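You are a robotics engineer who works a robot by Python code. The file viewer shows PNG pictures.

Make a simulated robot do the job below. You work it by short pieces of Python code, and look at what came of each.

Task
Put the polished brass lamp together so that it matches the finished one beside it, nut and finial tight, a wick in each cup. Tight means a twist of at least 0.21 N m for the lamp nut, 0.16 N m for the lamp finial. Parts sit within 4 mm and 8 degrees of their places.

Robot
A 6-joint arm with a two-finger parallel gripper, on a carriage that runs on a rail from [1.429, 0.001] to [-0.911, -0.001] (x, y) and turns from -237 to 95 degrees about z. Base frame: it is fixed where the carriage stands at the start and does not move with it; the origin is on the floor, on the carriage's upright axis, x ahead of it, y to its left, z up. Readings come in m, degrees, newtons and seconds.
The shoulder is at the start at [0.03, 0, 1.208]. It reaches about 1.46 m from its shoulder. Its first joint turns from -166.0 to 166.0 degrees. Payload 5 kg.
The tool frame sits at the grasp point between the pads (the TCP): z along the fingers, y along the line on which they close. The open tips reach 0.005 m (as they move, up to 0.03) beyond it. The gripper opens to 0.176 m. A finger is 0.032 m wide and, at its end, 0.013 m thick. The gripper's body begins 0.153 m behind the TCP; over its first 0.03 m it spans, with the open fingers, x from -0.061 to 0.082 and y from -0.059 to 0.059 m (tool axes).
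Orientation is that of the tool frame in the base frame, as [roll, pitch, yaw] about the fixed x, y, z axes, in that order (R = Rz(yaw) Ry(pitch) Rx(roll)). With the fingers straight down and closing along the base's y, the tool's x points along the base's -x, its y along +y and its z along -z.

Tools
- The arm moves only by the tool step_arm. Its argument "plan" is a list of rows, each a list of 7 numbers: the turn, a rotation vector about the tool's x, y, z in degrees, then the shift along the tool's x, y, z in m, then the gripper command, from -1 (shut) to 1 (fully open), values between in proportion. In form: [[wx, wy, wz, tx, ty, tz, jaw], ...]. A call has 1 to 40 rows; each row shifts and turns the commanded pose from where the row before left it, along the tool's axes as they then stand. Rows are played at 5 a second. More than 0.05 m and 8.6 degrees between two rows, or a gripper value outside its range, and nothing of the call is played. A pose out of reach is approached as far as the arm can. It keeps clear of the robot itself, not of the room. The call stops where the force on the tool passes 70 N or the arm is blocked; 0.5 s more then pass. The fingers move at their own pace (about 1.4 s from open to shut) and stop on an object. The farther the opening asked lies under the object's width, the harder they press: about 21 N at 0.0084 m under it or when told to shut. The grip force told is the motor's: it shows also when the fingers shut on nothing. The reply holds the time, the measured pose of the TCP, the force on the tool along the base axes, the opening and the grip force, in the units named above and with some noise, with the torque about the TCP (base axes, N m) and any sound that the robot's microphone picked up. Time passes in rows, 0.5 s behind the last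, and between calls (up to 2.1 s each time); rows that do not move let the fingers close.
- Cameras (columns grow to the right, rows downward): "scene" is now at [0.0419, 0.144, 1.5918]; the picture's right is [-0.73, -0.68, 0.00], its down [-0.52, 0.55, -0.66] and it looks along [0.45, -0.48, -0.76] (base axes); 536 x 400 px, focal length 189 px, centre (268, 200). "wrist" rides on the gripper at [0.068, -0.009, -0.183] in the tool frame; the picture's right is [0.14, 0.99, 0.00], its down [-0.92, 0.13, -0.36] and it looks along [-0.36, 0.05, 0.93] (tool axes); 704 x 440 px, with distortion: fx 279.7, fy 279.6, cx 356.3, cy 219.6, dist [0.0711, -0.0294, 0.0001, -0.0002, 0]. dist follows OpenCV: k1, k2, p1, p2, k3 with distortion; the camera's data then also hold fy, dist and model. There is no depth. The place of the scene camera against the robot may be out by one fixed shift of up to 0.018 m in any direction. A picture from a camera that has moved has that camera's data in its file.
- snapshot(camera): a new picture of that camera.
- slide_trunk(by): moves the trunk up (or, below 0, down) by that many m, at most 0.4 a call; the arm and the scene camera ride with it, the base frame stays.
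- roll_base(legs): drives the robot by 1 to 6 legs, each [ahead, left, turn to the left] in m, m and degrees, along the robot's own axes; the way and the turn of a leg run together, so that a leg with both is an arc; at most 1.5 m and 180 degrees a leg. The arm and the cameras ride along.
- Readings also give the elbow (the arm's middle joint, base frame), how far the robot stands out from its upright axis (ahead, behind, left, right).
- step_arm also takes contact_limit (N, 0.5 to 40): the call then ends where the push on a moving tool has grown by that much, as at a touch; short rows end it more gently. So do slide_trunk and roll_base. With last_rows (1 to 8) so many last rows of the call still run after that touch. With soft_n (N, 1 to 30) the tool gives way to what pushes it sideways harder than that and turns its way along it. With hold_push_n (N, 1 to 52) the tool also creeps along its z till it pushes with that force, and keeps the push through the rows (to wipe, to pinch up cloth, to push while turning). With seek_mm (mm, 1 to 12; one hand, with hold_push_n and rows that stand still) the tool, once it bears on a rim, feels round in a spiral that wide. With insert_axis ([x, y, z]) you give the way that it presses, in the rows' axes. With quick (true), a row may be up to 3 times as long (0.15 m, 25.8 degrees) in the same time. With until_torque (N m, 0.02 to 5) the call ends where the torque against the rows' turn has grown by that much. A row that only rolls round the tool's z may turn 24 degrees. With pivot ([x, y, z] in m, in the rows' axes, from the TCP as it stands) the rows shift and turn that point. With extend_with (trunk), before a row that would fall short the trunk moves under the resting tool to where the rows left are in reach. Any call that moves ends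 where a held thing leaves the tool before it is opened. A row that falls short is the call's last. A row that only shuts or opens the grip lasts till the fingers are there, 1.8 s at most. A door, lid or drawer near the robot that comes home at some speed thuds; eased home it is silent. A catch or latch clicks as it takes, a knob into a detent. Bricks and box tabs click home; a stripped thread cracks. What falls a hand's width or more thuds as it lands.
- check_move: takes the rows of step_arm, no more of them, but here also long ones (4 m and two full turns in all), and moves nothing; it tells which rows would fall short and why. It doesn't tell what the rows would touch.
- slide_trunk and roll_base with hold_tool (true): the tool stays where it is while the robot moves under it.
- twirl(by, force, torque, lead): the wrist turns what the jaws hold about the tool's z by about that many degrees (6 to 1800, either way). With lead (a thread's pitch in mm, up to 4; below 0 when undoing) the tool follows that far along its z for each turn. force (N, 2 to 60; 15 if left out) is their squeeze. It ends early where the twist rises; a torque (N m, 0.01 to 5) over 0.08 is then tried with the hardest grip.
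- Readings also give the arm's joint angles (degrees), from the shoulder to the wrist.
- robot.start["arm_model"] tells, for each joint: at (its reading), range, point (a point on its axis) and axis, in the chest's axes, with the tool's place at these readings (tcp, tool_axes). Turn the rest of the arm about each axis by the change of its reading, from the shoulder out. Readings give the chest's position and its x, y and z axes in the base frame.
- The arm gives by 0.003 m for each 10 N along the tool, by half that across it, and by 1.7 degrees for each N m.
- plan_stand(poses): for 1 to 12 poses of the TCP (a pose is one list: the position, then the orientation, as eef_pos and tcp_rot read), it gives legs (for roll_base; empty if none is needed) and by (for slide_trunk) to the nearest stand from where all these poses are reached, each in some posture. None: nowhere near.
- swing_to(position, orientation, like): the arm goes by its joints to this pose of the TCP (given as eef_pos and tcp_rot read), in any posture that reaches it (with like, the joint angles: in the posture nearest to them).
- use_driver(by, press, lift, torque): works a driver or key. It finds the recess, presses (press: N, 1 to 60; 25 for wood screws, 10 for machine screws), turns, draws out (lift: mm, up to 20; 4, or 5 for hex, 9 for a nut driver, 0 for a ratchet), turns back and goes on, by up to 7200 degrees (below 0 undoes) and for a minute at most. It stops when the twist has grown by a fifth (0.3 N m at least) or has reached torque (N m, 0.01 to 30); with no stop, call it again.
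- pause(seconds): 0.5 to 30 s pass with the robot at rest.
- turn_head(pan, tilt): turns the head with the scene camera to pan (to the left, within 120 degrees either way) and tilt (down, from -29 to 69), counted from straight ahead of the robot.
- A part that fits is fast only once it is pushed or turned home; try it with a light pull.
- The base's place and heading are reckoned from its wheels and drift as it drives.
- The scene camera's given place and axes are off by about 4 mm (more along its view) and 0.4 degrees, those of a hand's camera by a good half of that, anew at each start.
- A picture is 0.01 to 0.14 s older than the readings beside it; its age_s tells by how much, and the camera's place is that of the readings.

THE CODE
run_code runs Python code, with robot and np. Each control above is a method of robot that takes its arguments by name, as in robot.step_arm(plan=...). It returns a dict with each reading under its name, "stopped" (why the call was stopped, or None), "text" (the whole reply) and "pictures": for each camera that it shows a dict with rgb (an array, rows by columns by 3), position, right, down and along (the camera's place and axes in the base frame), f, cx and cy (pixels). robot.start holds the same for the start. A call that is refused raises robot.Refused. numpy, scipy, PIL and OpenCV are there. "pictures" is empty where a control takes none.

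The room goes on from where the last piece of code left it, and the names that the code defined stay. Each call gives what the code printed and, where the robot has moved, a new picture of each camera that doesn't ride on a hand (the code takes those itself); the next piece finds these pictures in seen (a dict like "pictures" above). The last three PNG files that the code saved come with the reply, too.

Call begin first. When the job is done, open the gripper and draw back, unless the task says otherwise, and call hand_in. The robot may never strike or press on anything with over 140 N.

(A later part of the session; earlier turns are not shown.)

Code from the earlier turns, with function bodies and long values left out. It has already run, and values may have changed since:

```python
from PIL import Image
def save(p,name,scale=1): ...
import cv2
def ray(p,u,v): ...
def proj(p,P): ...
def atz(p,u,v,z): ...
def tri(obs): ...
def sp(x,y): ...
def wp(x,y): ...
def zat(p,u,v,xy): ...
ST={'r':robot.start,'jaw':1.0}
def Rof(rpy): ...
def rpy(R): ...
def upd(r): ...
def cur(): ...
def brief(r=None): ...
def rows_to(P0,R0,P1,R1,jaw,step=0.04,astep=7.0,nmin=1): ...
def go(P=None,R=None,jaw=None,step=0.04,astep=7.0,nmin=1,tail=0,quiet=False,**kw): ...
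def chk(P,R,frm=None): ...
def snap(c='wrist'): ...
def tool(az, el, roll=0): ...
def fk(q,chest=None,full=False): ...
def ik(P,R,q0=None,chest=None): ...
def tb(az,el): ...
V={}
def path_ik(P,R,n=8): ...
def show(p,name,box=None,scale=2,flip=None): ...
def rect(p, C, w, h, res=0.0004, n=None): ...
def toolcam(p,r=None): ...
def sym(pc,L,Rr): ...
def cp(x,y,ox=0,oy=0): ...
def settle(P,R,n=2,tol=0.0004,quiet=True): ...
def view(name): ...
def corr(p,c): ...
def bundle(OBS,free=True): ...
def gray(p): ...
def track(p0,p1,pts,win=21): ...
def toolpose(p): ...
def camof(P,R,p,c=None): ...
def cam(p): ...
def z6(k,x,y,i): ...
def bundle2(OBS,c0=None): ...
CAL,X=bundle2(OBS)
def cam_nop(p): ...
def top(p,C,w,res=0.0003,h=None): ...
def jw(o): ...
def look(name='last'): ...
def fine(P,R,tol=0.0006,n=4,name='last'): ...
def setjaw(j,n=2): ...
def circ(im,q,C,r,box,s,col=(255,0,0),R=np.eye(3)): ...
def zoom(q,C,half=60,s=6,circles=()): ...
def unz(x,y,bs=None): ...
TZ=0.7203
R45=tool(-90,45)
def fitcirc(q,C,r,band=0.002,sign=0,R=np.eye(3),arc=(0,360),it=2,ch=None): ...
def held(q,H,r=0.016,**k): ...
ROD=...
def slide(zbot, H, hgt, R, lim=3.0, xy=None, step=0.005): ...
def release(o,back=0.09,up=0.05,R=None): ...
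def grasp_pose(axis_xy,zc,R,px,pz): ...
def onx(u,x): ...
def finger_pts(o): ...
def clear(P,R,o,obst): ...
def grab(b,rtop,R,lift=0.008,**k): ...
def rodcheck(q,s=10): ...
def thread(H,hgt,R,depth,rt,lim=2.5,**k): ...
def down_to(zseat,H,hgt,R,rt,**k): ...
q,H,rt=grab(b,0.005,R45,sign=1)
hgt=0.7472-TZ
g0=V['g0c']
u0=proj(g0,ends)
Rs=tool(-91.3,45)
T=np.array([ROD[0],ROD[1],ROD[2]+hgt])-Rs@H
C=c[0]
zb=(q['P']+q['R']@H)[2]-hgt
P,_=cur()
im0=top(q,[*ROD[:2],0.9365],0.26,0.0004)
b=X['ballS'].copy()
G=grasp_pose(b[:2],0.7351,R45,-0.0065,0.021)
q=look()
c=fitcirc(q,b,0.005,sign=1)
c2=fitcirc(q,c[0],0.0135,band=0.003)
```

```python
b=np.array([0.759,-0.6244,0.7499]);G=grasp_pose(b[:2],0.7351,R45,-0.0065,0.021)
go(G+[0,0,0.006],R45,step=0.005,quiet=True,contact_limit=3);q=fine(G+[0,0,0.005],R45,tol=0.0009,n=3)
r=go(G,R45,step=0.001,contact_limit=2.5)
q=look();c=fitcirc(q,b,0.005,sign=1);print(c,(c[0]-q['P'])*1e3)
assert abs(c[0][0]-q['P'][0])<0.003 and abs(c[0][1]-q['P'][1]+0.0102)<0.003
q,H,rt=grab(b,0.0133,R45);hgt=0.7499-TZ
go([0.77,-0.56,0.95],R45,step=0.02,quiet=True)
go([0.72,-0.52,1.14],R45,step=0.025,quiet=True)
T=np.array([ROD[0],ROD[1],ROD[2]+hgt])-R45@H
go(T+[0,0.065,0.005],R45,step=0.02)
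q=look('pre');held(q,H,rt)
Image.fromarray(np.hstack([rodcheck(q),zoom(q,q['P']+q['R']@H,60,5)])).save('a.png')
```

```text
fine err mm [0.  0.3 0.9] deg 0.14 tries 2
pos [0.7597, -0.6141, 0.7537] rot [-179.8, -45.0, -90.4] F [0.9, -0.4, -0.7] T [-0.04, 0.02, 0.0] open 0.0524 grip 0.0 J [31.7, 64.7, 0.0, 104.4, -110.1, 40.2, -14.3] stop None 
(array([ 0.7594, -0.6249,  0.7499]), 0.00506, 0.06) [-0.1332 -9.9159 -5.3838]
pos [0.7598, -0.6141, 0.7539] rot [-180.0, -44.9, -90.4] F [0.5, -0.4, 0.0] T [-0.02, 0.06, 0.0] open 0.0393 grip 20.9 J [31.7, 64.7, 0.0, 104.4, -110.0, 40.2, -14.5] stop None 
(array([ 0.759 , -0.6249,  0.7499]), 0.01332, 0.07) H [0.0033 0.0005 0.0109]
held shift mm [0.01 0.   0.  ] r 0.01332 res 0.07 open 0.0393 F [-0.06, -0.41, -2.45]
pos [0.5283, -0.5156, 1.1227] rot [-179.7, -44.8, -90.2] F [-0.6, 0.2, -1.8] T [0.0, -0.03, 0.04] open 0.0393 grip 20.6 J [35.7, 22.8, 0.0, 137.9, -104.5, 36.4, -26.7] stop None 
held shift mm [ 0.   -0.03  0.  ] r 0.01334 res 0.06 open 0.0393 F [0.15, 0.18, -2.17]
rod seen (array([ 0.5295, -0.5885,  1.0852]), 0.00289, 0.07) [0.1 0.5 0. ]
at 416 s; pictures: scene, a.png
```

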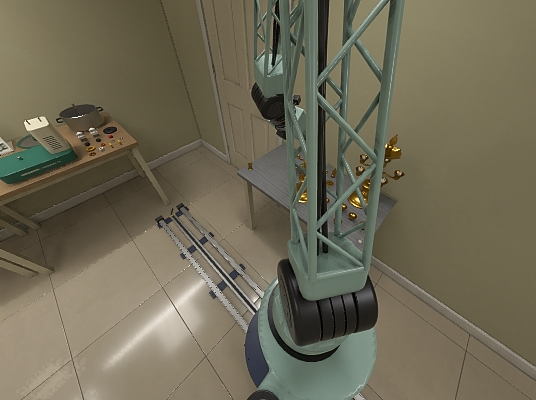

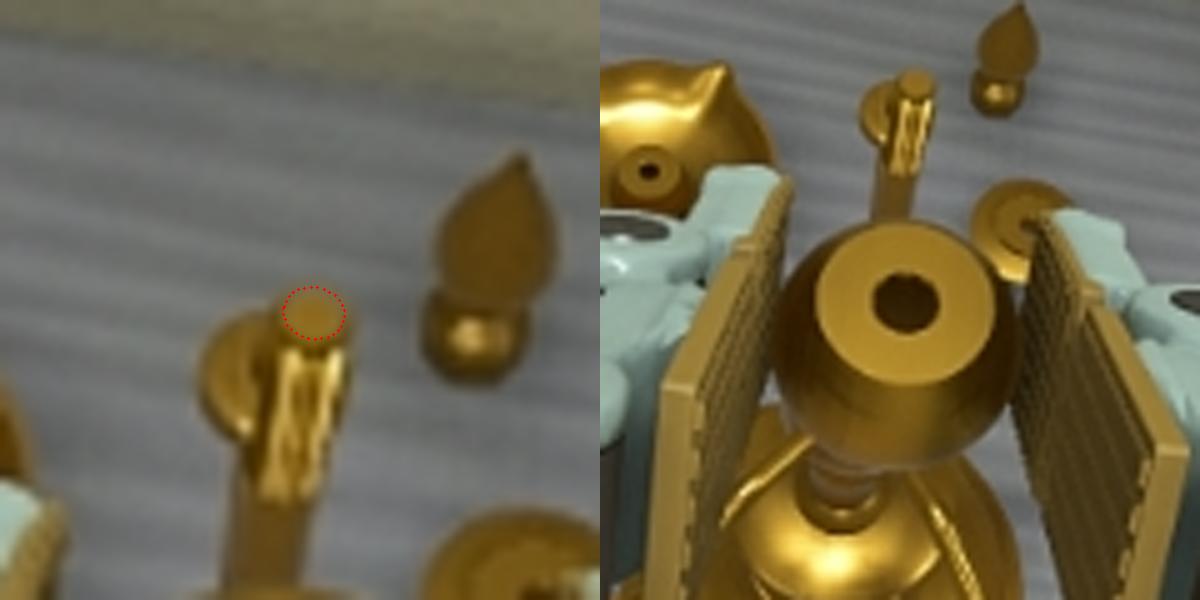

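```python
ROD[:2]=[0.5295,-0.5887]
q,st=thread(H,hgt,R45,0.035,rt,lim=3.0)
zb=(q['P']+q['R']@H)[2]-hgt
im0=zoom(q,q['P']+q['R']@H,70,5)
if zb<ROD[2]-0.01:
    q,ok=down_to(0.9482,H,hgt,R45,rt);print(ok)
    zb=(q['P']+q['R']@H)[2]-hgt
    if ok and abs(zb-0.9482)<0.002:
        release(0.056,up=0.08)
        q=look('after_ballS');print(fitcirc(q,[*ROD[:2],0.978],0.0133))
Image.fromarray(np.hstack([im0,zoom(q,[*ROD[:2],0.96],70,5)])).save('a.png')
```

```text
fine err mm [-0.8 -0.2 -0.2] deg 0.29 tries 1
bottom z 1.0510 xy err [ 0.6 -1.3] F [-0.36, 0.31, -2.38] open 0.0393  []
held shift mm [ 0.   -0.05  0.  ] r 0.01335 res 0.07 open 0.0393 F [-0.36, 0.31, -2.38]
bottom z 0.9976 xy err [0.2 0.5] F [-1.93, -1.06, -2.52] open 0.0393 STOP []
bottom z 0.9749 xy err [1.1 0.4] F [-0.65, -0.63, -2.4] open 0.0393 STOP []
bottom z 0.9552 xy err [-0.6 -0.5] F [0.18, -0.13, -2.37] open 0.0393  []
bottom z 0.9462 xy err [0.4 1. ] F [0.18, -0.09, 0.1] open 0.0393 STOP []
held shift mm [ 0.01 -0.29  0.  ] r 0.01341 res 0.08 open 0.0393 F [0.18, -0.09, 0.1]
True
pos [0.5306, -0.5771, 0.9813] rot [-179.7, -45.3, -90.3] F [0.9, 0.0, -0.8] T [0.0, 0.0, -0.01] open 0.0555 grip 0.1 J [41.1, 39.4, 0.0, 136.0, -126.7, 42.4, -4.9] stop None 
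pos [0.5302, -0.4863, 1.0613] rot [-179.7, -45.3, -90.3] F [0.0, 0.7, 0.8] T [0.01, 0.04, 0.05] open 0.0555 grip 0.1 J [32.6, 29.2, 0.0, 141.7, -113.3, 41.0, -11.6] stop None 
(array([ 0.5293, -0.5878,  0.978 ]), 0.01324, 0.21)
at 441 s; pictures: scene, a.png
```

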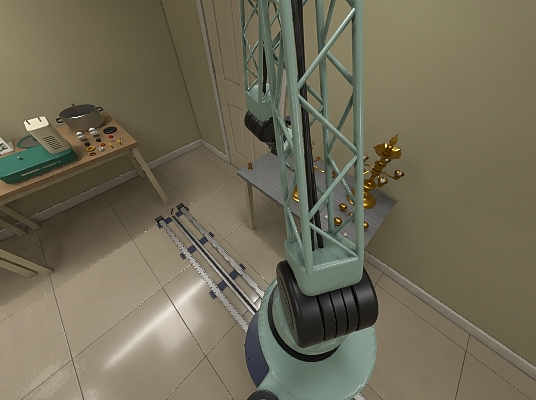

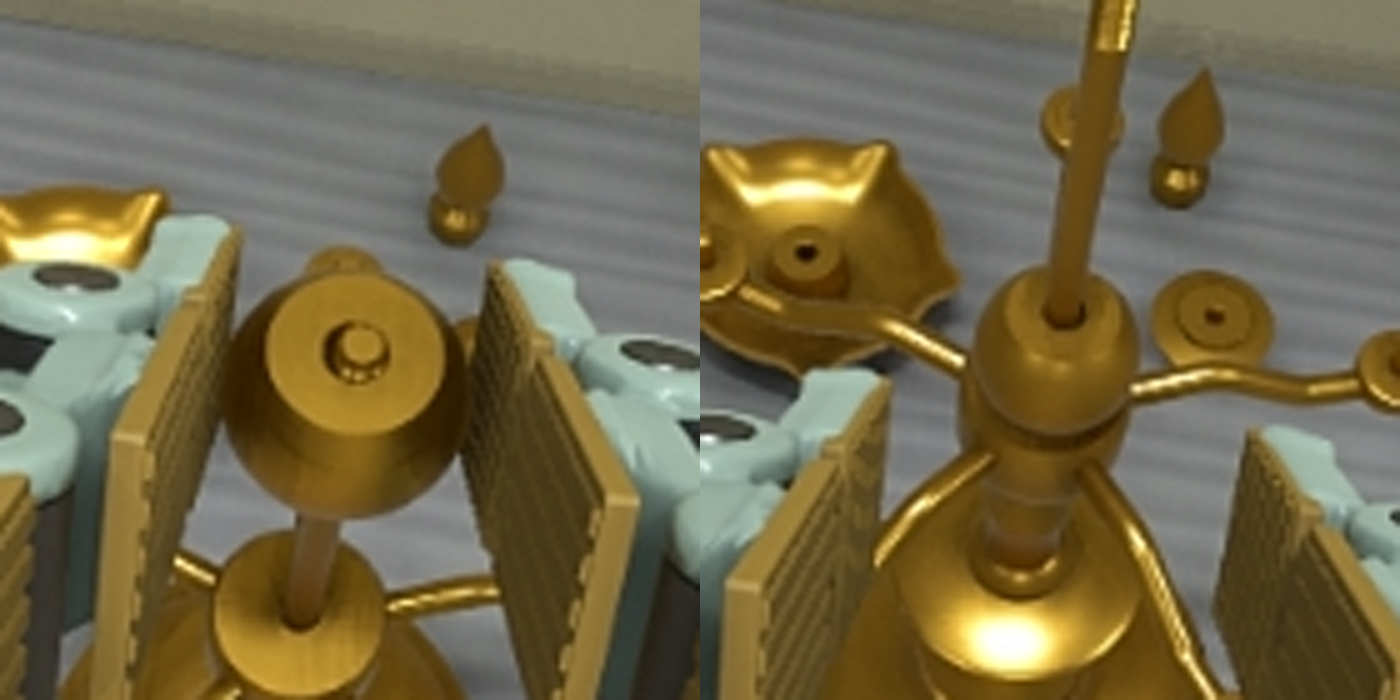

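```python
go([0.62,-0.40,1.20],tool(-90,55),jaw=jw(0.068),quiet=True)
Pv=np.array([0.72,0.0,1.30])
go([0.70,-0.15,1.28],tool(-90,90));
upd(robot.turn_head(pan=-22,tilt=18))
s1=snap('scene');P1,R1=cur()
def sidegrid(s,P,R,ax):
    # resample scene picture on tool plane through TCP
    res=0.001;us=np.arange(-.2,.2,res);vs=np.arange(-.48,.05,res);U,W=np.meshgrid(us,vs)
    n=P-s['position'];n[2]=0;n/=np.linalg.norm(n);rt=np.cross(n,[0,0,1.]);print('right in tool',R.T@rt)
    m=proj(s,P+U.reshape(-1,1)*rt+W.reshape(-1,1)*R[:,2]).reshape(len(vs),len(us),2).astype(np.float32)
    im=cv2.remap(s['rgb'],m[...,0],m[...,1],cv2.INTER_CUBIC)
    for u in(-.1,-.05,0,.05,.1): x=int((u+.2)/res);im[::4,x]=(255,0,0)
    for v in(-.4,-.3,-.2,-.1,0): y=int((v+.48)/res);im[y,::4]=(255,0,0)
    return cv2.resize(im,None,fx=1.7,fy=1.7)
i1=sidegrid(s1,P1,R1,0)
go([0.70,-0.15,1.28],tool(-180,90));s2=snap('scene');P2,R2=cur()
Image.fromarray(np.hstack([i1,sidegrid(s2,P2,R2,0)])).save('a.png')
```

```text
pos [0.701, -0.1501, 1.2818] rot [-179.6, -0.9, -90.0] F [0.7, 0.4, -0.2] T [-0.02, 0.02, -0.01] open 0.0677 grip 0.1 J [15.0, 11.6, 0.0, 111.8, -0.9, 56.1, -103.7] stop None 
right in tool [0.854  0.5203 0.0003]
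pos [0.6996, -0.1511, 1.2786] rot [179.9, 0.2, -179.8] F [0.4, 0.2, -0.3] T [-0.02, -0.04, -0.01] open 0.0677 grip 0.1 J [15.6, 11.8, 0.0, 111.8, 0.2, 56.2, -15.1] stop None 
right in tool [ 0.5251 -0.8511 -0.0033]
at 449 s; pictures: scene, a.png
```

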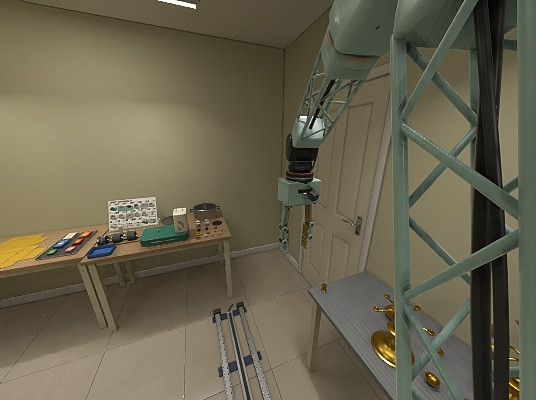

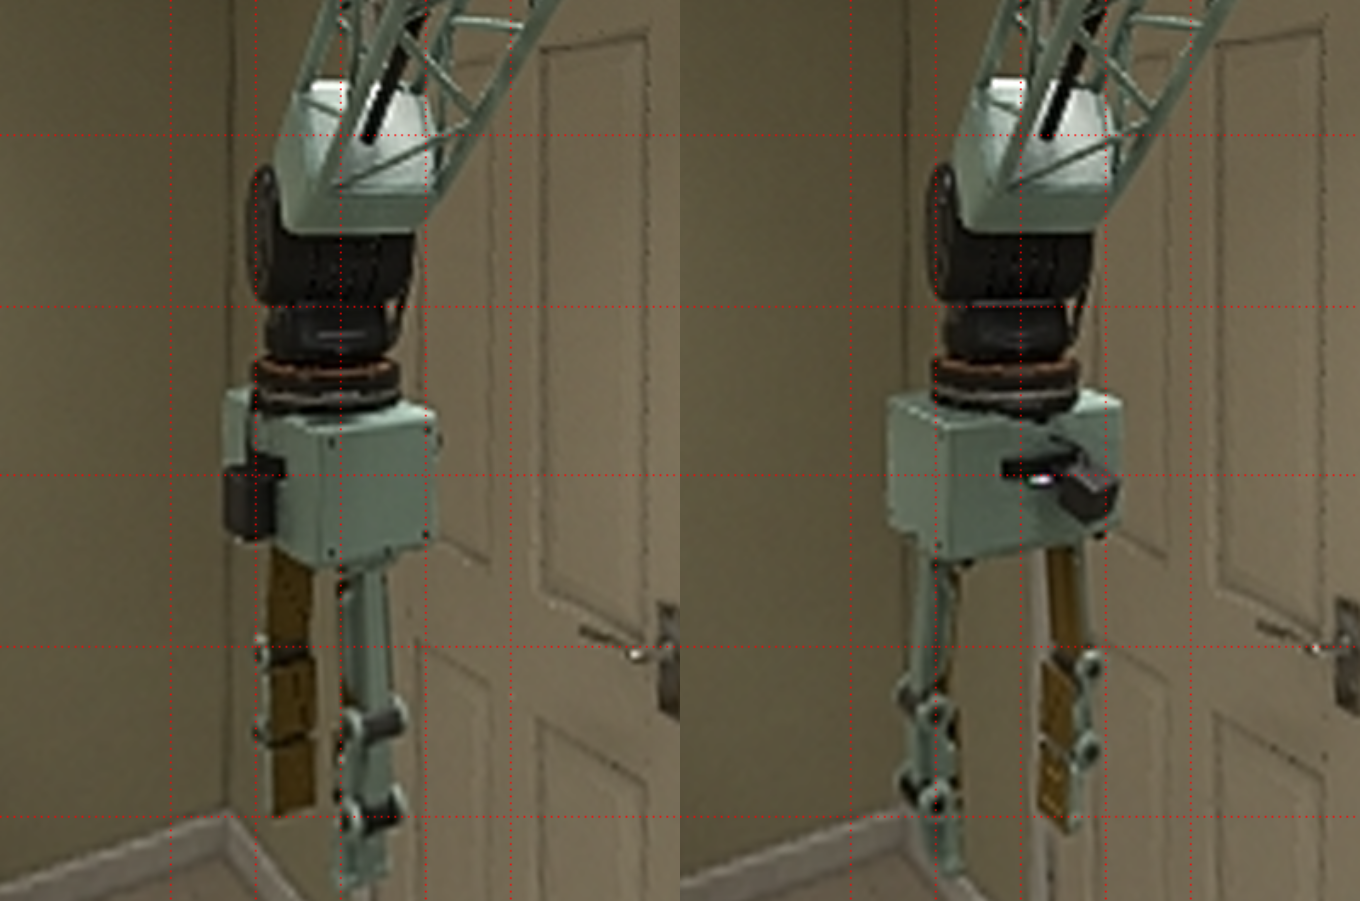

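```python
upd(robot.turn_head(pan=-55,tilt=42))
RV=tool(136,90)
b=X['disc'].copy()
go([0.55,-0.55,1.26],RV,quiet=True)
go([b[0],b[1],1.22],RV);q=look('d0')
show(q,'b.png')
go([b[0],b[1],1.0],RV,step=0.02,quiet=True)
r=go([b[0],b[1],0.785],RV,step=0.005,contact_limit=4);q=look('d1')
c=fitcirc(q,b,0.005,sign=1);c2=fitcirc(q,c[0],0.016);c3=fitcirc(q,[*c[0][:2],0.7265],0.027,ch=[-1,0,1]);print(c,c2,c3)
Image.fromarray(zoom(q,b,90,6,[(c[0],0.005),(c2[0],c2[1]),(c3[0],c3[1])])).save('a.png')
```

```text
pos [0.4555, -0.7691, 1.2287] rot [-179.9, 0.1, 135.9] F [-0.1, 0.4, 0.0] T [-0.05, 0.01, -0.01] open 0.0677 grip 0.0 J [67.6, 33.3, 0.0, 82.5, 0.0, 64.0, -22.7] stop None 
pos [0.4507, -0.7696, 0.7818] rot [179.8, -0.1, 135.9] F [-0.6, 0.3, -0.7] T [0.01, 0.03, 0.02] open 0.0677 grip 0.0 J [67.8, 58.4, 0.0, 93.6, 0.2, 28.1, -23.0] stop None 
(array([ 0.4531, -0.7723,  0.733 ]), 0.00479, 0.07) (array([ 0.4533, -0.7724,  0.733 ]), 0.01598, 0.16) (array([ 0.4536, -0.7727,  0.7265]), 0.02818, 0.07)
at 468 s; pictures: scene, b.png, a.png
```

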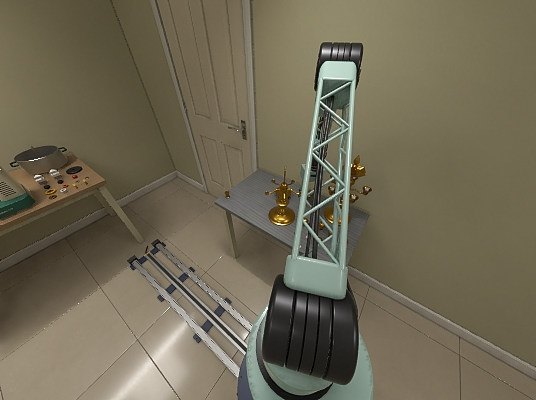

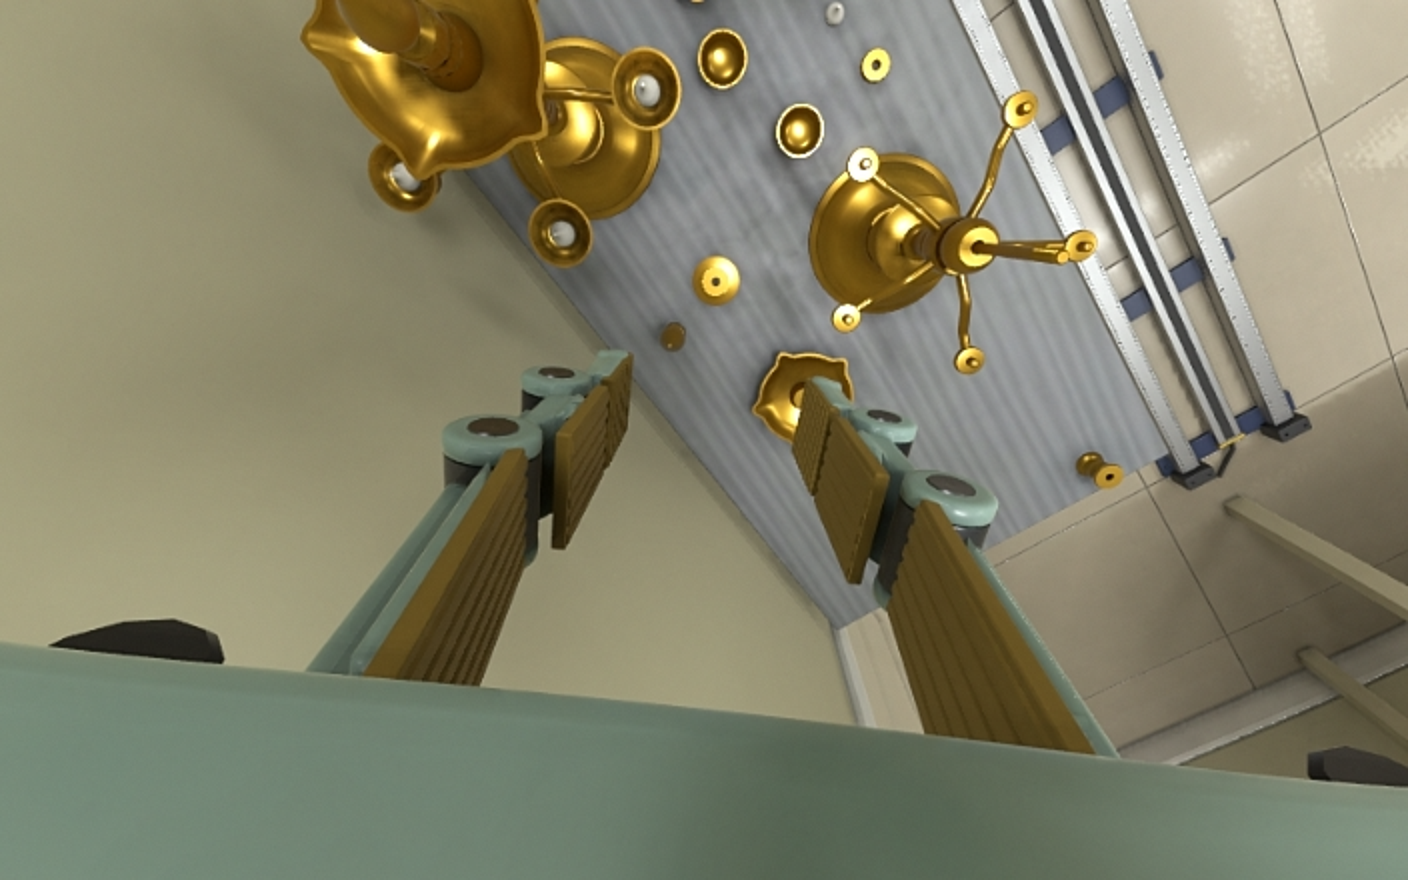

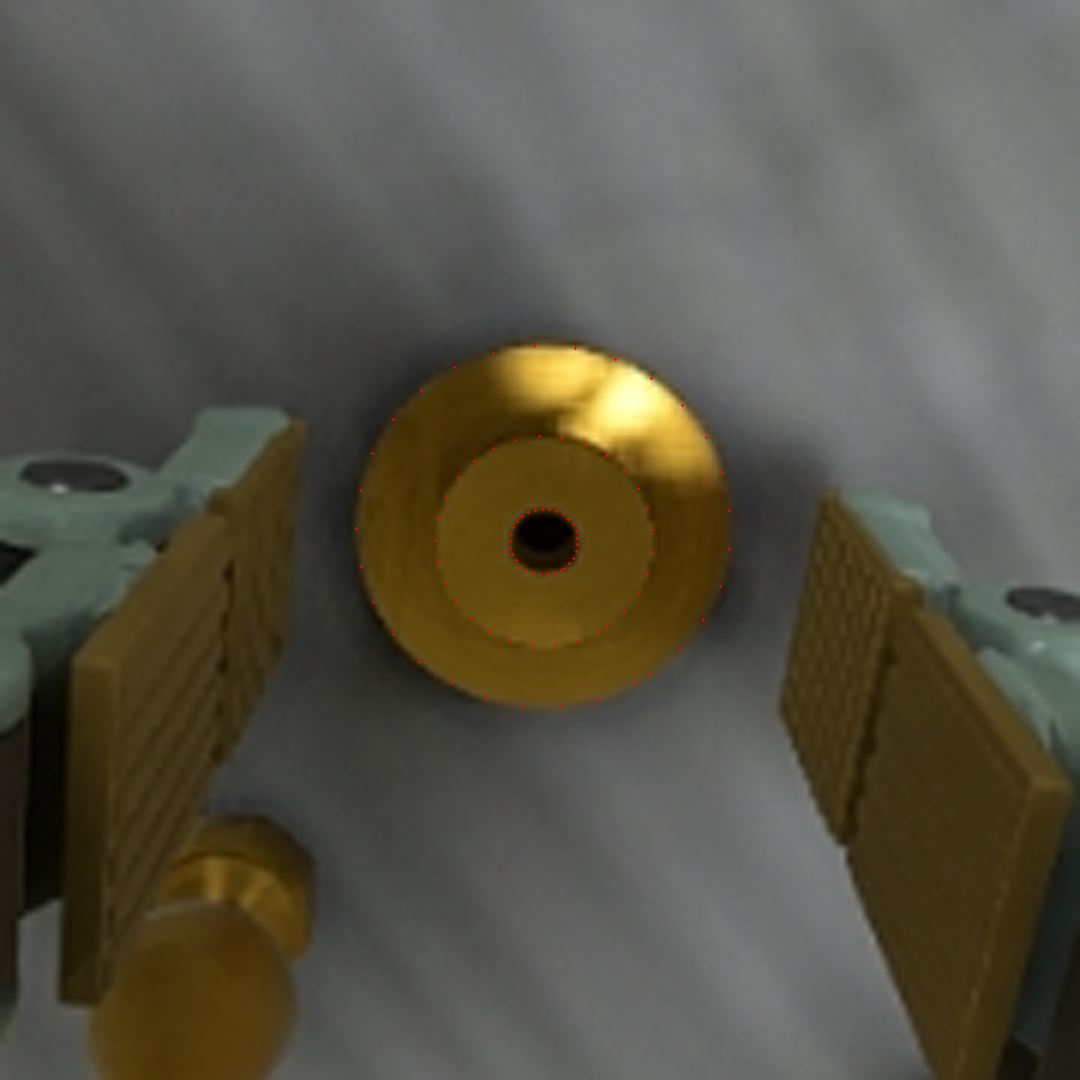

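```python
b=np.array([0.4534,-0.7724,0.733]);G=np.array([b[0],b[1],0.7502])
go(G+[0,0,0.007],RV,step=0.005,quiet=True,contact_limit=3);q=fine(G+[0,0,0.006],RV,tol=0.0009,n=3)
r=go(G,RV,step=0.001,contact_limit=2.2)
q=look();c=fitcirc(q,b,0.005,sign=1);print(c,q['R'].T@(c[0]-q['P'])*1e3)
assert np.linalg.norm((c[0]-q['P'])[:2])<0.003
q,H,rt=grab(b,0.005,RV,sign=1);hgt=0.733-TZ
C=q['P']+q['R']@H
Image.fromarray(zoom(q,C,70,7,[(C,0.005),(C,0.016),(C-[0,0,0.006],0.028)])).save('a.png')
```

```text
fine err mm [-0.2  0.3  0. ] deg 0.35 tries 2
pos [0.4557, -0.7719, 0.7501] rot [-179.9, -0.1, 136.0] F [-0.1, -0.1, 1.0] T [0.0, 0.0, 0.01] open 0.0677 grip 0.1 J [67.6, 61.0, 0.0, 92.5, -0.3, 26.6, -22.6] stop None 
(array([ 0.4549, -0.772 ,  0.733 ]), 0.00486, 0.11) [ 0.1289  0.2652 17.2155]
pos [0.4556, -0.7718, 0.7503] rot [-179.9, -0.1, 136.0] F [0.1, 0.3, 0.1] T [-0.01, 0.02, 0.0] open 0.0552 grip 20.8 J [67.6, 61.0, 0.0, 92.6, -0.4, 26.5, -22.5] stop None 
(array([ 0.4551, -0.7717,  0.733 ]), 0.00485, 0.09) H [0.0002 0.0005 0.0172]
held shift mm [ 0.1  -0.05  0.  ] r 0.00486 res 0.12 open 0.0552 F [-0.04, -0.22, -1.34]
at 478 s; pictures: scene, a.png
```

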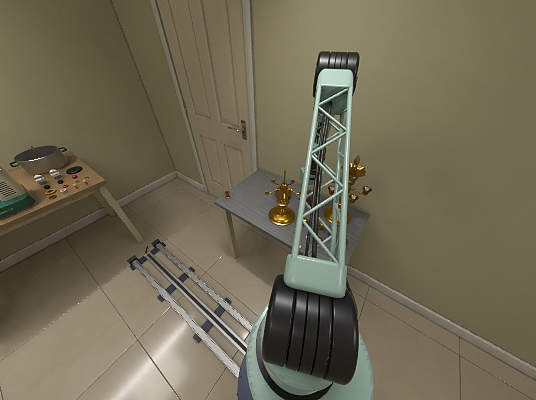

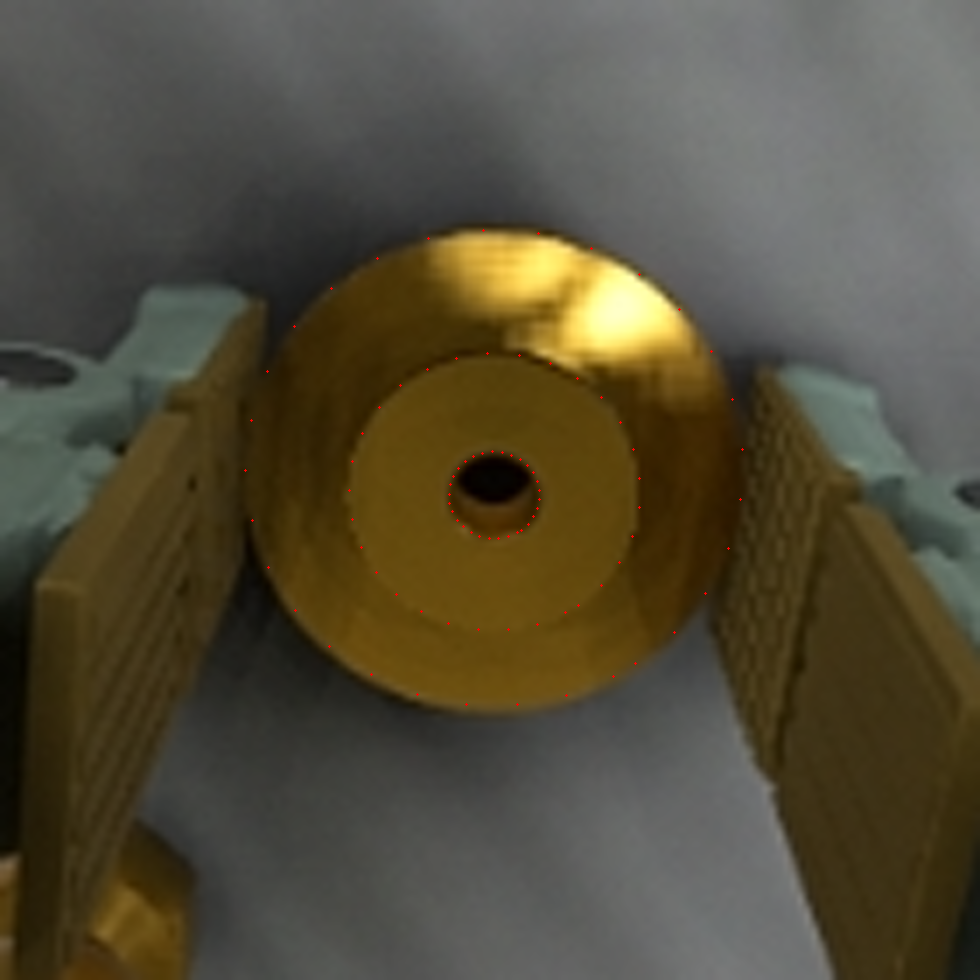

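```python
go([b[0],b[1],1.0],RV,step=0.02,quiet=True,tail=1)
go([b[0],b[1],1.14],RV,step=0.03,quiet=True,tail=2)
T=np.array([ROD[0],ROD[1],ROD[2]+hgt])-RV@H
go(T-RV[:,0]*0.045+[0,0,0.015],RV,step=0.02,tail=1)
q=look('pre');held(q,H,rt,sign=1)
Image.fromarray(np.hstack([rodcheck(q),zoom(q,q['P']+q['R']@H,100,3)])).save('a.png')
```

```text
pos [0.5634, -0.6211, 1.1292] rot [-179.9, -0.3, 136.0] F [-0.2, 0.2, -1.5] T [0.07, 0.04, -0.02] open 0.0552 grip 20.1 J [55.5, 31.5, 0.0, 99.5, -0.2, 49.3, -10.6] stop None 
held shift mm [-0.5   0.35  0.  ] r 0.00526 res 0.1 open 0.0552 F [0.44, 0.02, -1.57]
rod seen (array([ 0.5305, -0.59  ,  1.0852]), 0.00293, 0.13) [ 1.  -1.3  0. ]
at 485 s; pictures: scene, a.png
```

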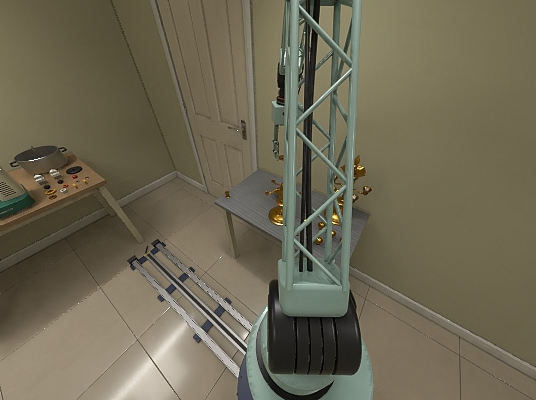

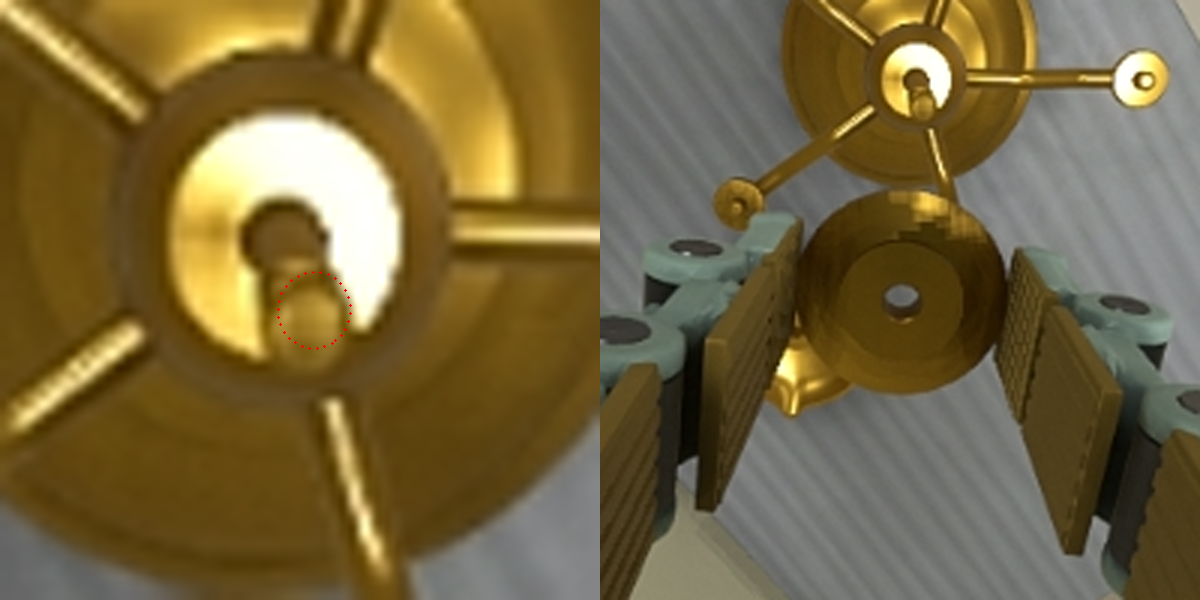

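```python
print(fitcirc(q,q['P']+q['R']@H-[0,0,0.0065],0.028,ch=[-1,0,1],arc=(270,360))[0]-(q['P']+q['R']@H), fitcirc(q,q['P']+q['R']@H,0.016)[0]-(q['P']+q['R']@H))
est=[fitcirc(q,[0.530,-0.5897,ROD[2]],0.0028,band=0.001,sign=-1)[0]];ims=[]
for d in ([0.032,0.012],[0.034,-0.012],[0.03,0.0]):
    go(T-RV[:,0]*d[0]+RV[:,1]*d[1]+[0,0,0.008],RV,step=0.01,quiet=True);q=look()
    c=fitcirc(q,[0.530,-0.5897,ROD[2]],0.0028,band=0.0012,sign=-1);print(c);est.append(c[0])
    ims.append(zoom(q,ROD,20,12,[(c[0],0.0029)]))
print(np.mean(est,0));Image.fromarray(np.hstack(ims)).save('a.png')
```

```text
[ 0.     -0.0005 -0.0065] [ 0.0002 -0.0003  0.    ]
(array([ 0.5301, -0.5895,  1.0852]), 0.00172, 0.13)
(array([ 0.5297, -0.5894,  1.0852]), 0.00295, 0.08)
(array([ 0.53  , -0.5888,  1.0852]), 0.0029, 0.07)
[ 0.5301 -0.5894  1.0852]
at 490 s; pictures: scene, a.png
```

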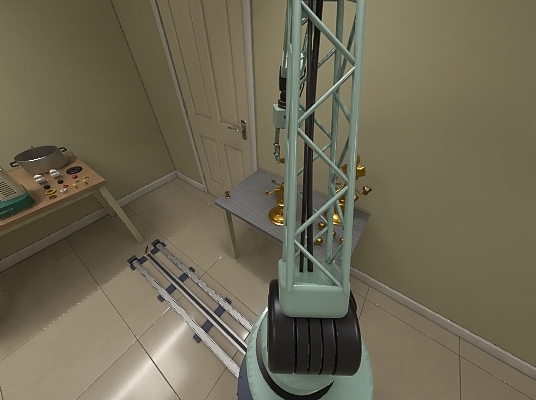

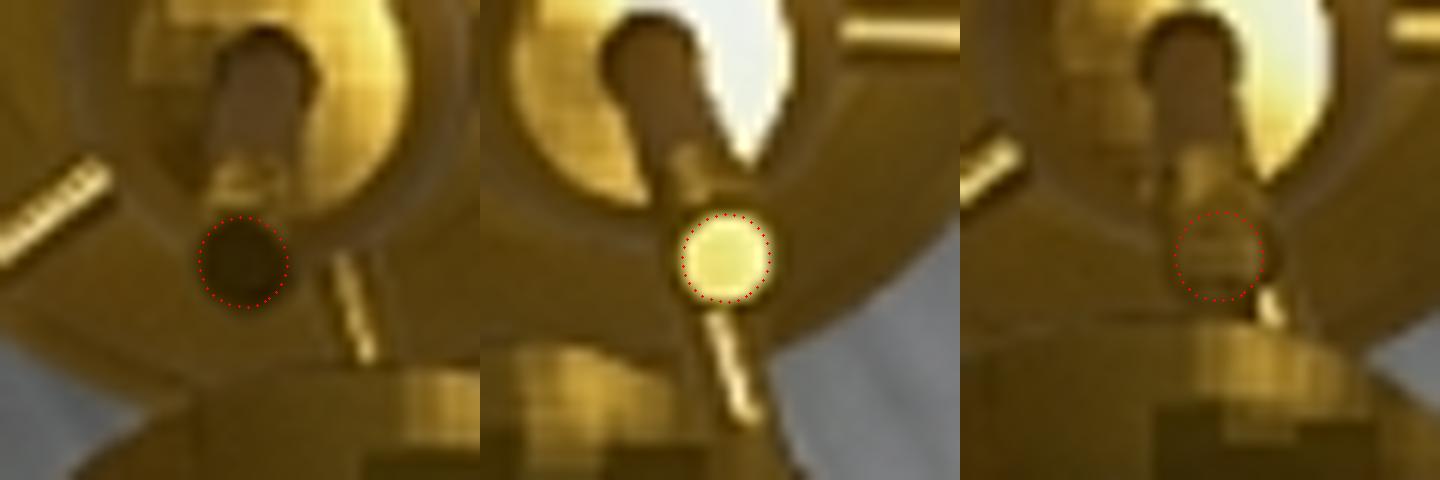

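```python
ROD[:2]=[0.5299,-0.5892]
q,st=thread(H,hgt,RV,0.02,0.016,lim=3.0)
zb=(q['P']+q['R']@H)[2]-hgt
im0=zoom(q,q['P']+q['R']@H,70,5)
if zb<ROD[2]-0.01:
    q,ok=down_to(0.977,H,hgt,RV,0.016);print(ok)
Image.fromarray(np.hstack([im0,zoom(q,q['P']+q['R']@H,70,5)])).save('a.png')
```

```text
fine err mm [ 0.3  1.3 -0.6] deg 0.42 tries 3
bottom z 1.0692 xy err [-0.7 -0.6] F [1.66, 1.18, -1.53] open 0.0552 STOP []
held shift mm [ 0.19 -0.28  0.  ] r 0.01603 res 0.12 open 0.0552 F [1.66, 1.18, -1.53]
bottom z 1.0416 xy err [-0.8  0.2] F [2.62, -0.83, -1.43] open 0.0552 STOP []
bottom z 0.9851 xy err [-0.1 -1.2] F [0.17, 0.08, -0.99] open 0.0552  []
bottom z 0.9762 xy err [-0.6  0.5] F [0.09, -0.06, 0.43] open 0.0552 STOP []
held shift mm [ 0.18 -0.25  0.  ] r 0.01602 res 0.13 open 0.0552 F [0.09, -0.06, 0.43]
True
at 508 s; pictures: scene, a.png
```

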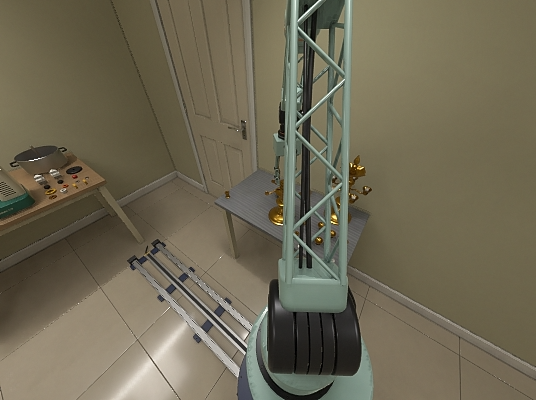

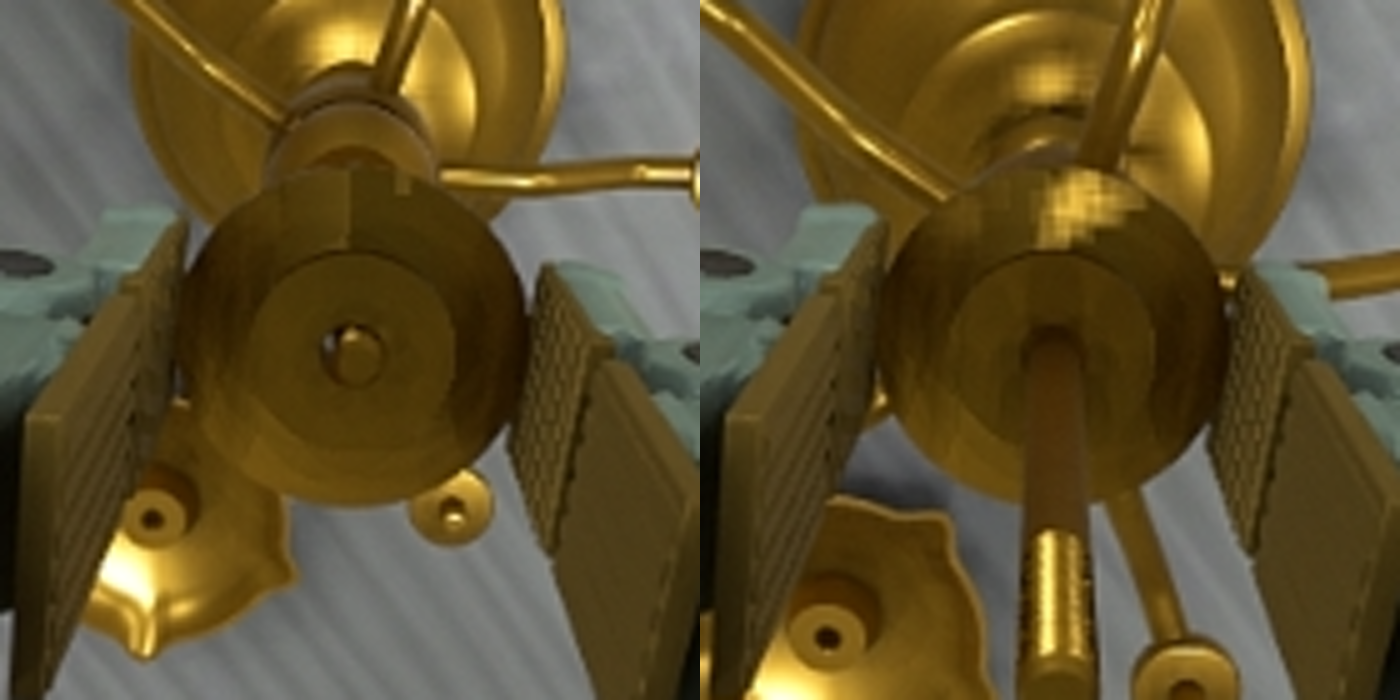

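```python
setjaw(jw(0.070),2);P,_=cur()
go(P+[0,0,0.03],RV,step=0.005,contact_limit=3.5,quiet=True);print(ST['r']['stopped'])
go([P[0],P[1],1.16],RV,step=0.03,quiet=True,tail=1)
b=X['spoolS'].copy()
go([0.80,-0.54,1.14],RV,jaw=jw(0.048),quiet=True,tail=1)
go([b[0],b[1],0.86],RV,quiet=True,tail=2)
go([b[0],b[1],0.815],RV,step=0.01);q=look()
c=fitcirc(q,b,0.005,sign=1);c2=fitcirc(q,c[0],0.016);print(c,c2)
Image.fromarray(zoom(q,b,70,7,[(c[0],0.005),(c2[0],c2[1]),([*c[0][:2],TZ+.002],0.0165)])).save('a.png')
```

```text
pos [0.5295, -0.5888, 1.0061] rot [-179.9, -0.1, 135.9] F [-0.4, -0.4, -0.1] T [-0.04, 0.03, -0.01] open 0.0697 grip 0.1 J [56.3, 36.0, 0.0, 110.6, -0.2, 33.5, -11.3] stop None 
None
pos [0.933, -0.5154, 0.814] rot [179.8, 0.2, 136.2] F [-0.2, -0.5, -0.1] T [-0.02, 0.01, 0.04] open 0.0478 grip 0.2 J [33.4, 63.5, 0.0, 73.1, 0.2, 43.2, 11.1] stop None 
(array([ 0.9339, -0.5162,  0.7633]), 0.00498, 0.13) (array([ 0.9341, -0.5165,  0.7633]), 0.01605, 0.29)
at 519 s; pictures: scene, a.png
```

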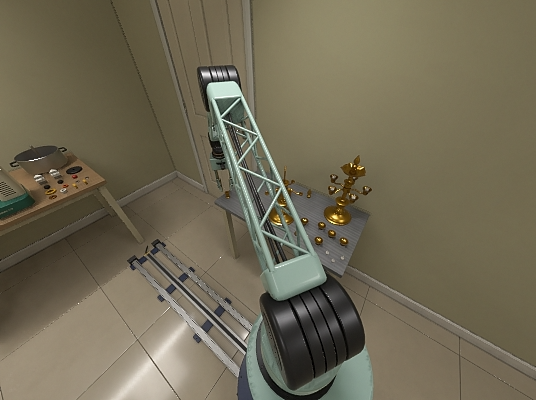

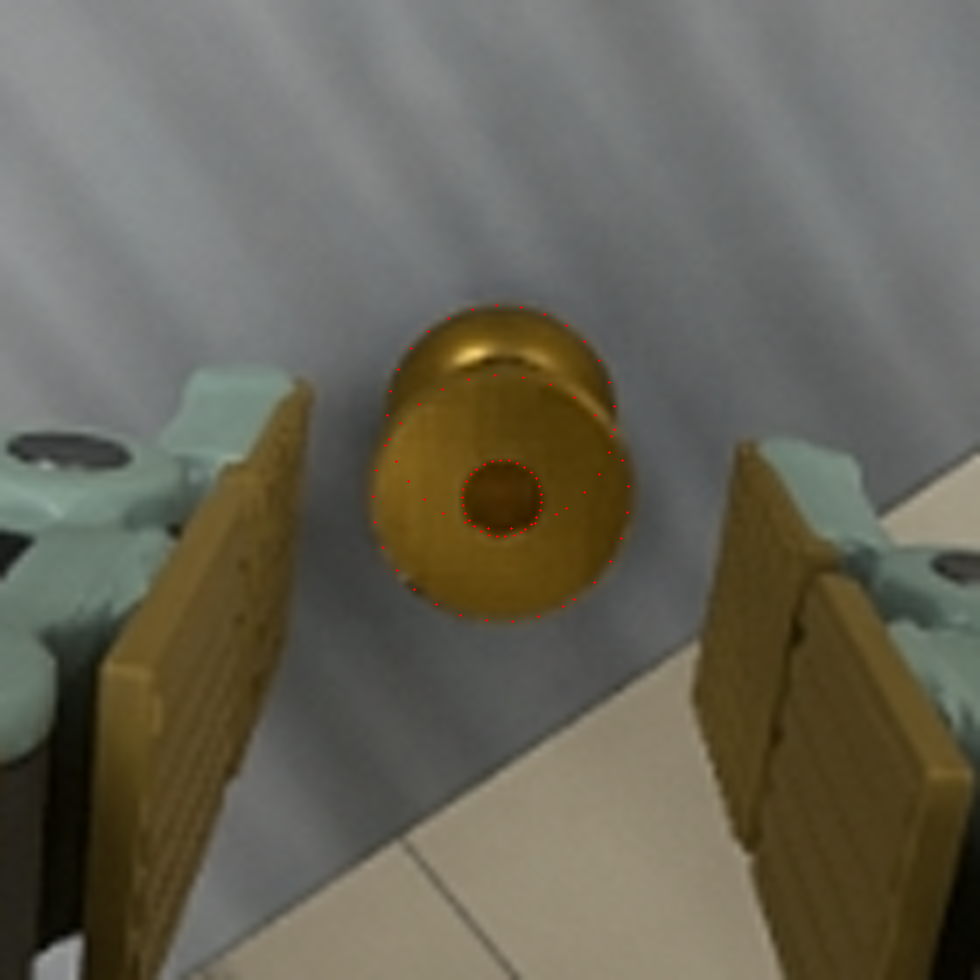

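```python
b=np.array([0.9338,-0.5166,0.7633]);G=np.array([b[0],b[1],0.7745])
go(G+[0,0,0.002],RV,step=0.005,quiet=True,contact_limit=3);q=fine(G,RV,tol=0.0009,n=3)
c=fitcirc(q,b,0.005,sign=1);print(c,q['R'].T@(c[0]-q['P'])*1e3)
assert np.linalg.norm((c[0]-q['P'])[:2])<0.003
q,H,rt=grab(b,0.005,RV,sign=1);hgt=0.7633-TZ
C=q['P']+q['R']@H
im0=zoom(q,C,50,6,[(C,0.005),(C,0.016),(C-[0,0,hgt-.002],0.0165)])
go([0.90,-0.52,0.95],RV,step=0.02,quiet=True,tail=1)
go([0.75,-0.58,1.17],RV,step=0.03,quiet=True,tail=2)
T=np.array([ROD[0],ROD[1],ROD[2]+hgt])-RV@H
go(T-RV[:,0]*0.034-RV[:,1]*0.012+[0,0,0.012],RV,step=0.02,tail=1)
q=look('pre');held(q,H,rt,sign=1);C=q['P']+q['R']@H
Image.fromarray(np.hstack([im0,rodcheck(q),zoom(q,C,50,6,[(C,0.005),(C,0.016),(C-[0,0,hgt-.002],0.0165)])])).save('a.png')
```

```text
fine err mm [ 0.3  0.1 -0.4] deg 0.24 tries 3
(array([ 0.9336, -0.5159,  0.7633]), 0.00495, 0.13) [ 0.7736  0.042  10.7866]
pos [0.9343, -0.5163, 0.7743] rot [179.8, 0.1, 136.2] F [0.5, 1.2, 0.3] T [-0.01, -0.02, 0.02] open 0.0323 grip 20.6 J [33.4, 66.3, 0.0, 72.1, 0.2, 41.5, 11.0] stop None 
(array([ 0.9339, -0.5157,  0.7633]), 0.00493, 0.1) H [0.0008 0.0004 0.0108]
held shift mm [0.05 0.02 0.  ] r 0.00496 res 0.13 open 0.0323 F [-0.22, -0.12, -1.33]
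pos [0.5453, -0.6233, 1.1498] rot [-179.9, 0.3, 136.2] F [-0.6, 1.3, -1.7] T [-0.03, 0.03, -0.01] open 0.0323 grip 20.2 J [56.8, 29.7, 0.0, 100.2, 0.0, 49.8, -12.2] stop None 
held shift mm [ 0.08 -0.04  0.  ] r 0.00493 res 0.14 open 0.0323 F [0.65, 0.48, -1.13]
rod seen (array([ 0.53  , -0.5894,  1.0852]), 0.00306, 0.06) [ 0.1 -0.2  0. ]
at 536 s; pictures: scene, a.png
```

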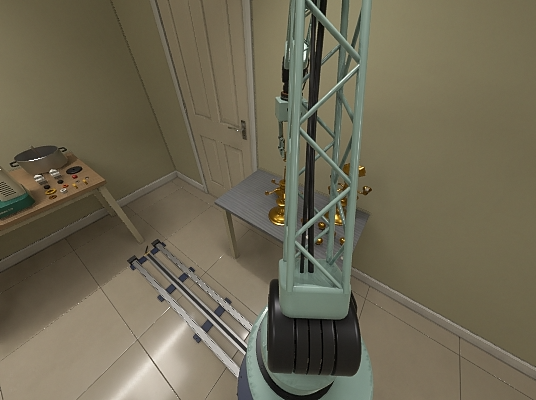

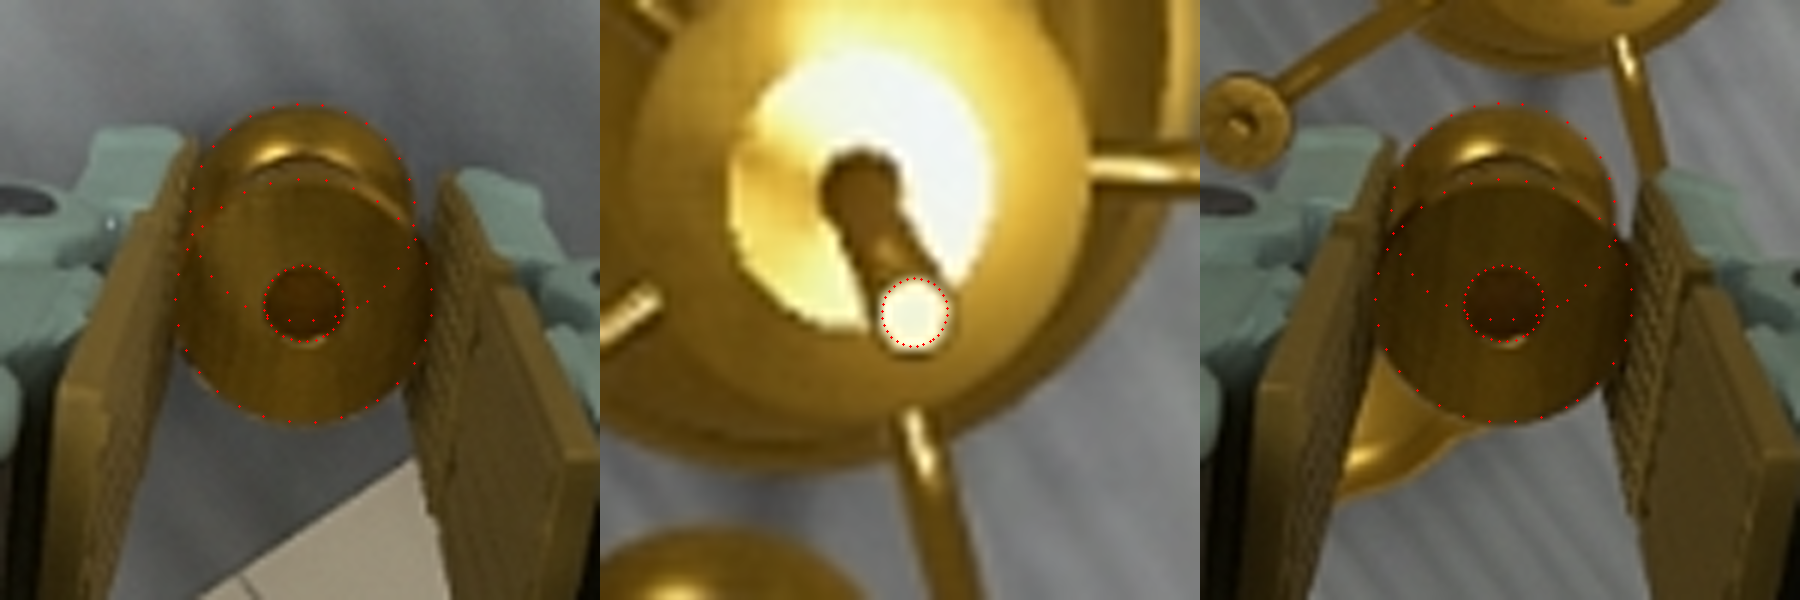

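```python
H[0]-=0.0003
q,st=thread(H,hgt,RV,0.048,0.005,lim=3.0,sign=1)
zb=(q['P']+q['R']@H)[2]-hgt
im0=zoom(q,q['P']+q['R']@H,70,5)
if zb<ROD[2]-0.01:
    q,ok=down_to(0.989,H,hgt,RV,0.016);print(ok)
    zb=(q['P']+q['R']@H)[2]-hgt
im1=zoom(q,q['P']+q['R']@H,70,5)
if ok and abs(zb-0.989)<0.002:
    setjaw(jw(0.048),2);P,_=cur()
    go(P+[0,0,0.03],RV,step=0.005,contact_limit=3.5,quiet=True);print(ST['r']['stopped'])
    go([P[0],P[1],1.17],RV,step=0.03,quiet=True,tail=1)
Image.fromarray(np.hstack([im0,im1])).save('a.png')
Image.fromarray(np.hstack([top(cam(V[k]),[0.6317,-0.7641,0.754],0.16,0.00025) for k in('a4','a5')])).save('b.png')
```

```text
fine err mm [-0.1 -1.6  0.6] deg 0.28 tries 3
bottom z 1.0364 xy err [ 0.8 -2.1] F [0.28, 0.28, -1.81] open 0.0323 STOP []
held shift mm [-0.17  0.3   0.  ] r 0.00539 res 0.12 open 0.0323 F [0.28, 0.28, -1.81]
bottom z 0.9958 xy err [0.7 1.2] F [0.27, 0.27, -1.63] open 0.0323  []
bottom z 0.9889 xy err [-0.3 -1.7] F [0.11, 0.05, 0.39] open 0.0323 STOP []
held shift mm [ 0.06 -0.1   0.  ] r 0.01609 res 0.2 open 0.0323 F [0.11, 0.05, 0.39]
True
pos [0.5285, -0.5891, 1.0414] rot [180.0, 0.0, 135.9] F [-1.0, -0.9, 0.6] T [-0.02, 0.01, 0.0] open 0.0483 grip 0.0 J [56.4, 33.6, 0.0, 109.6, 0.0, 36.8, -11.6] stop None 
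None
at 558 s; pictures: scene, a.png, b.png
```

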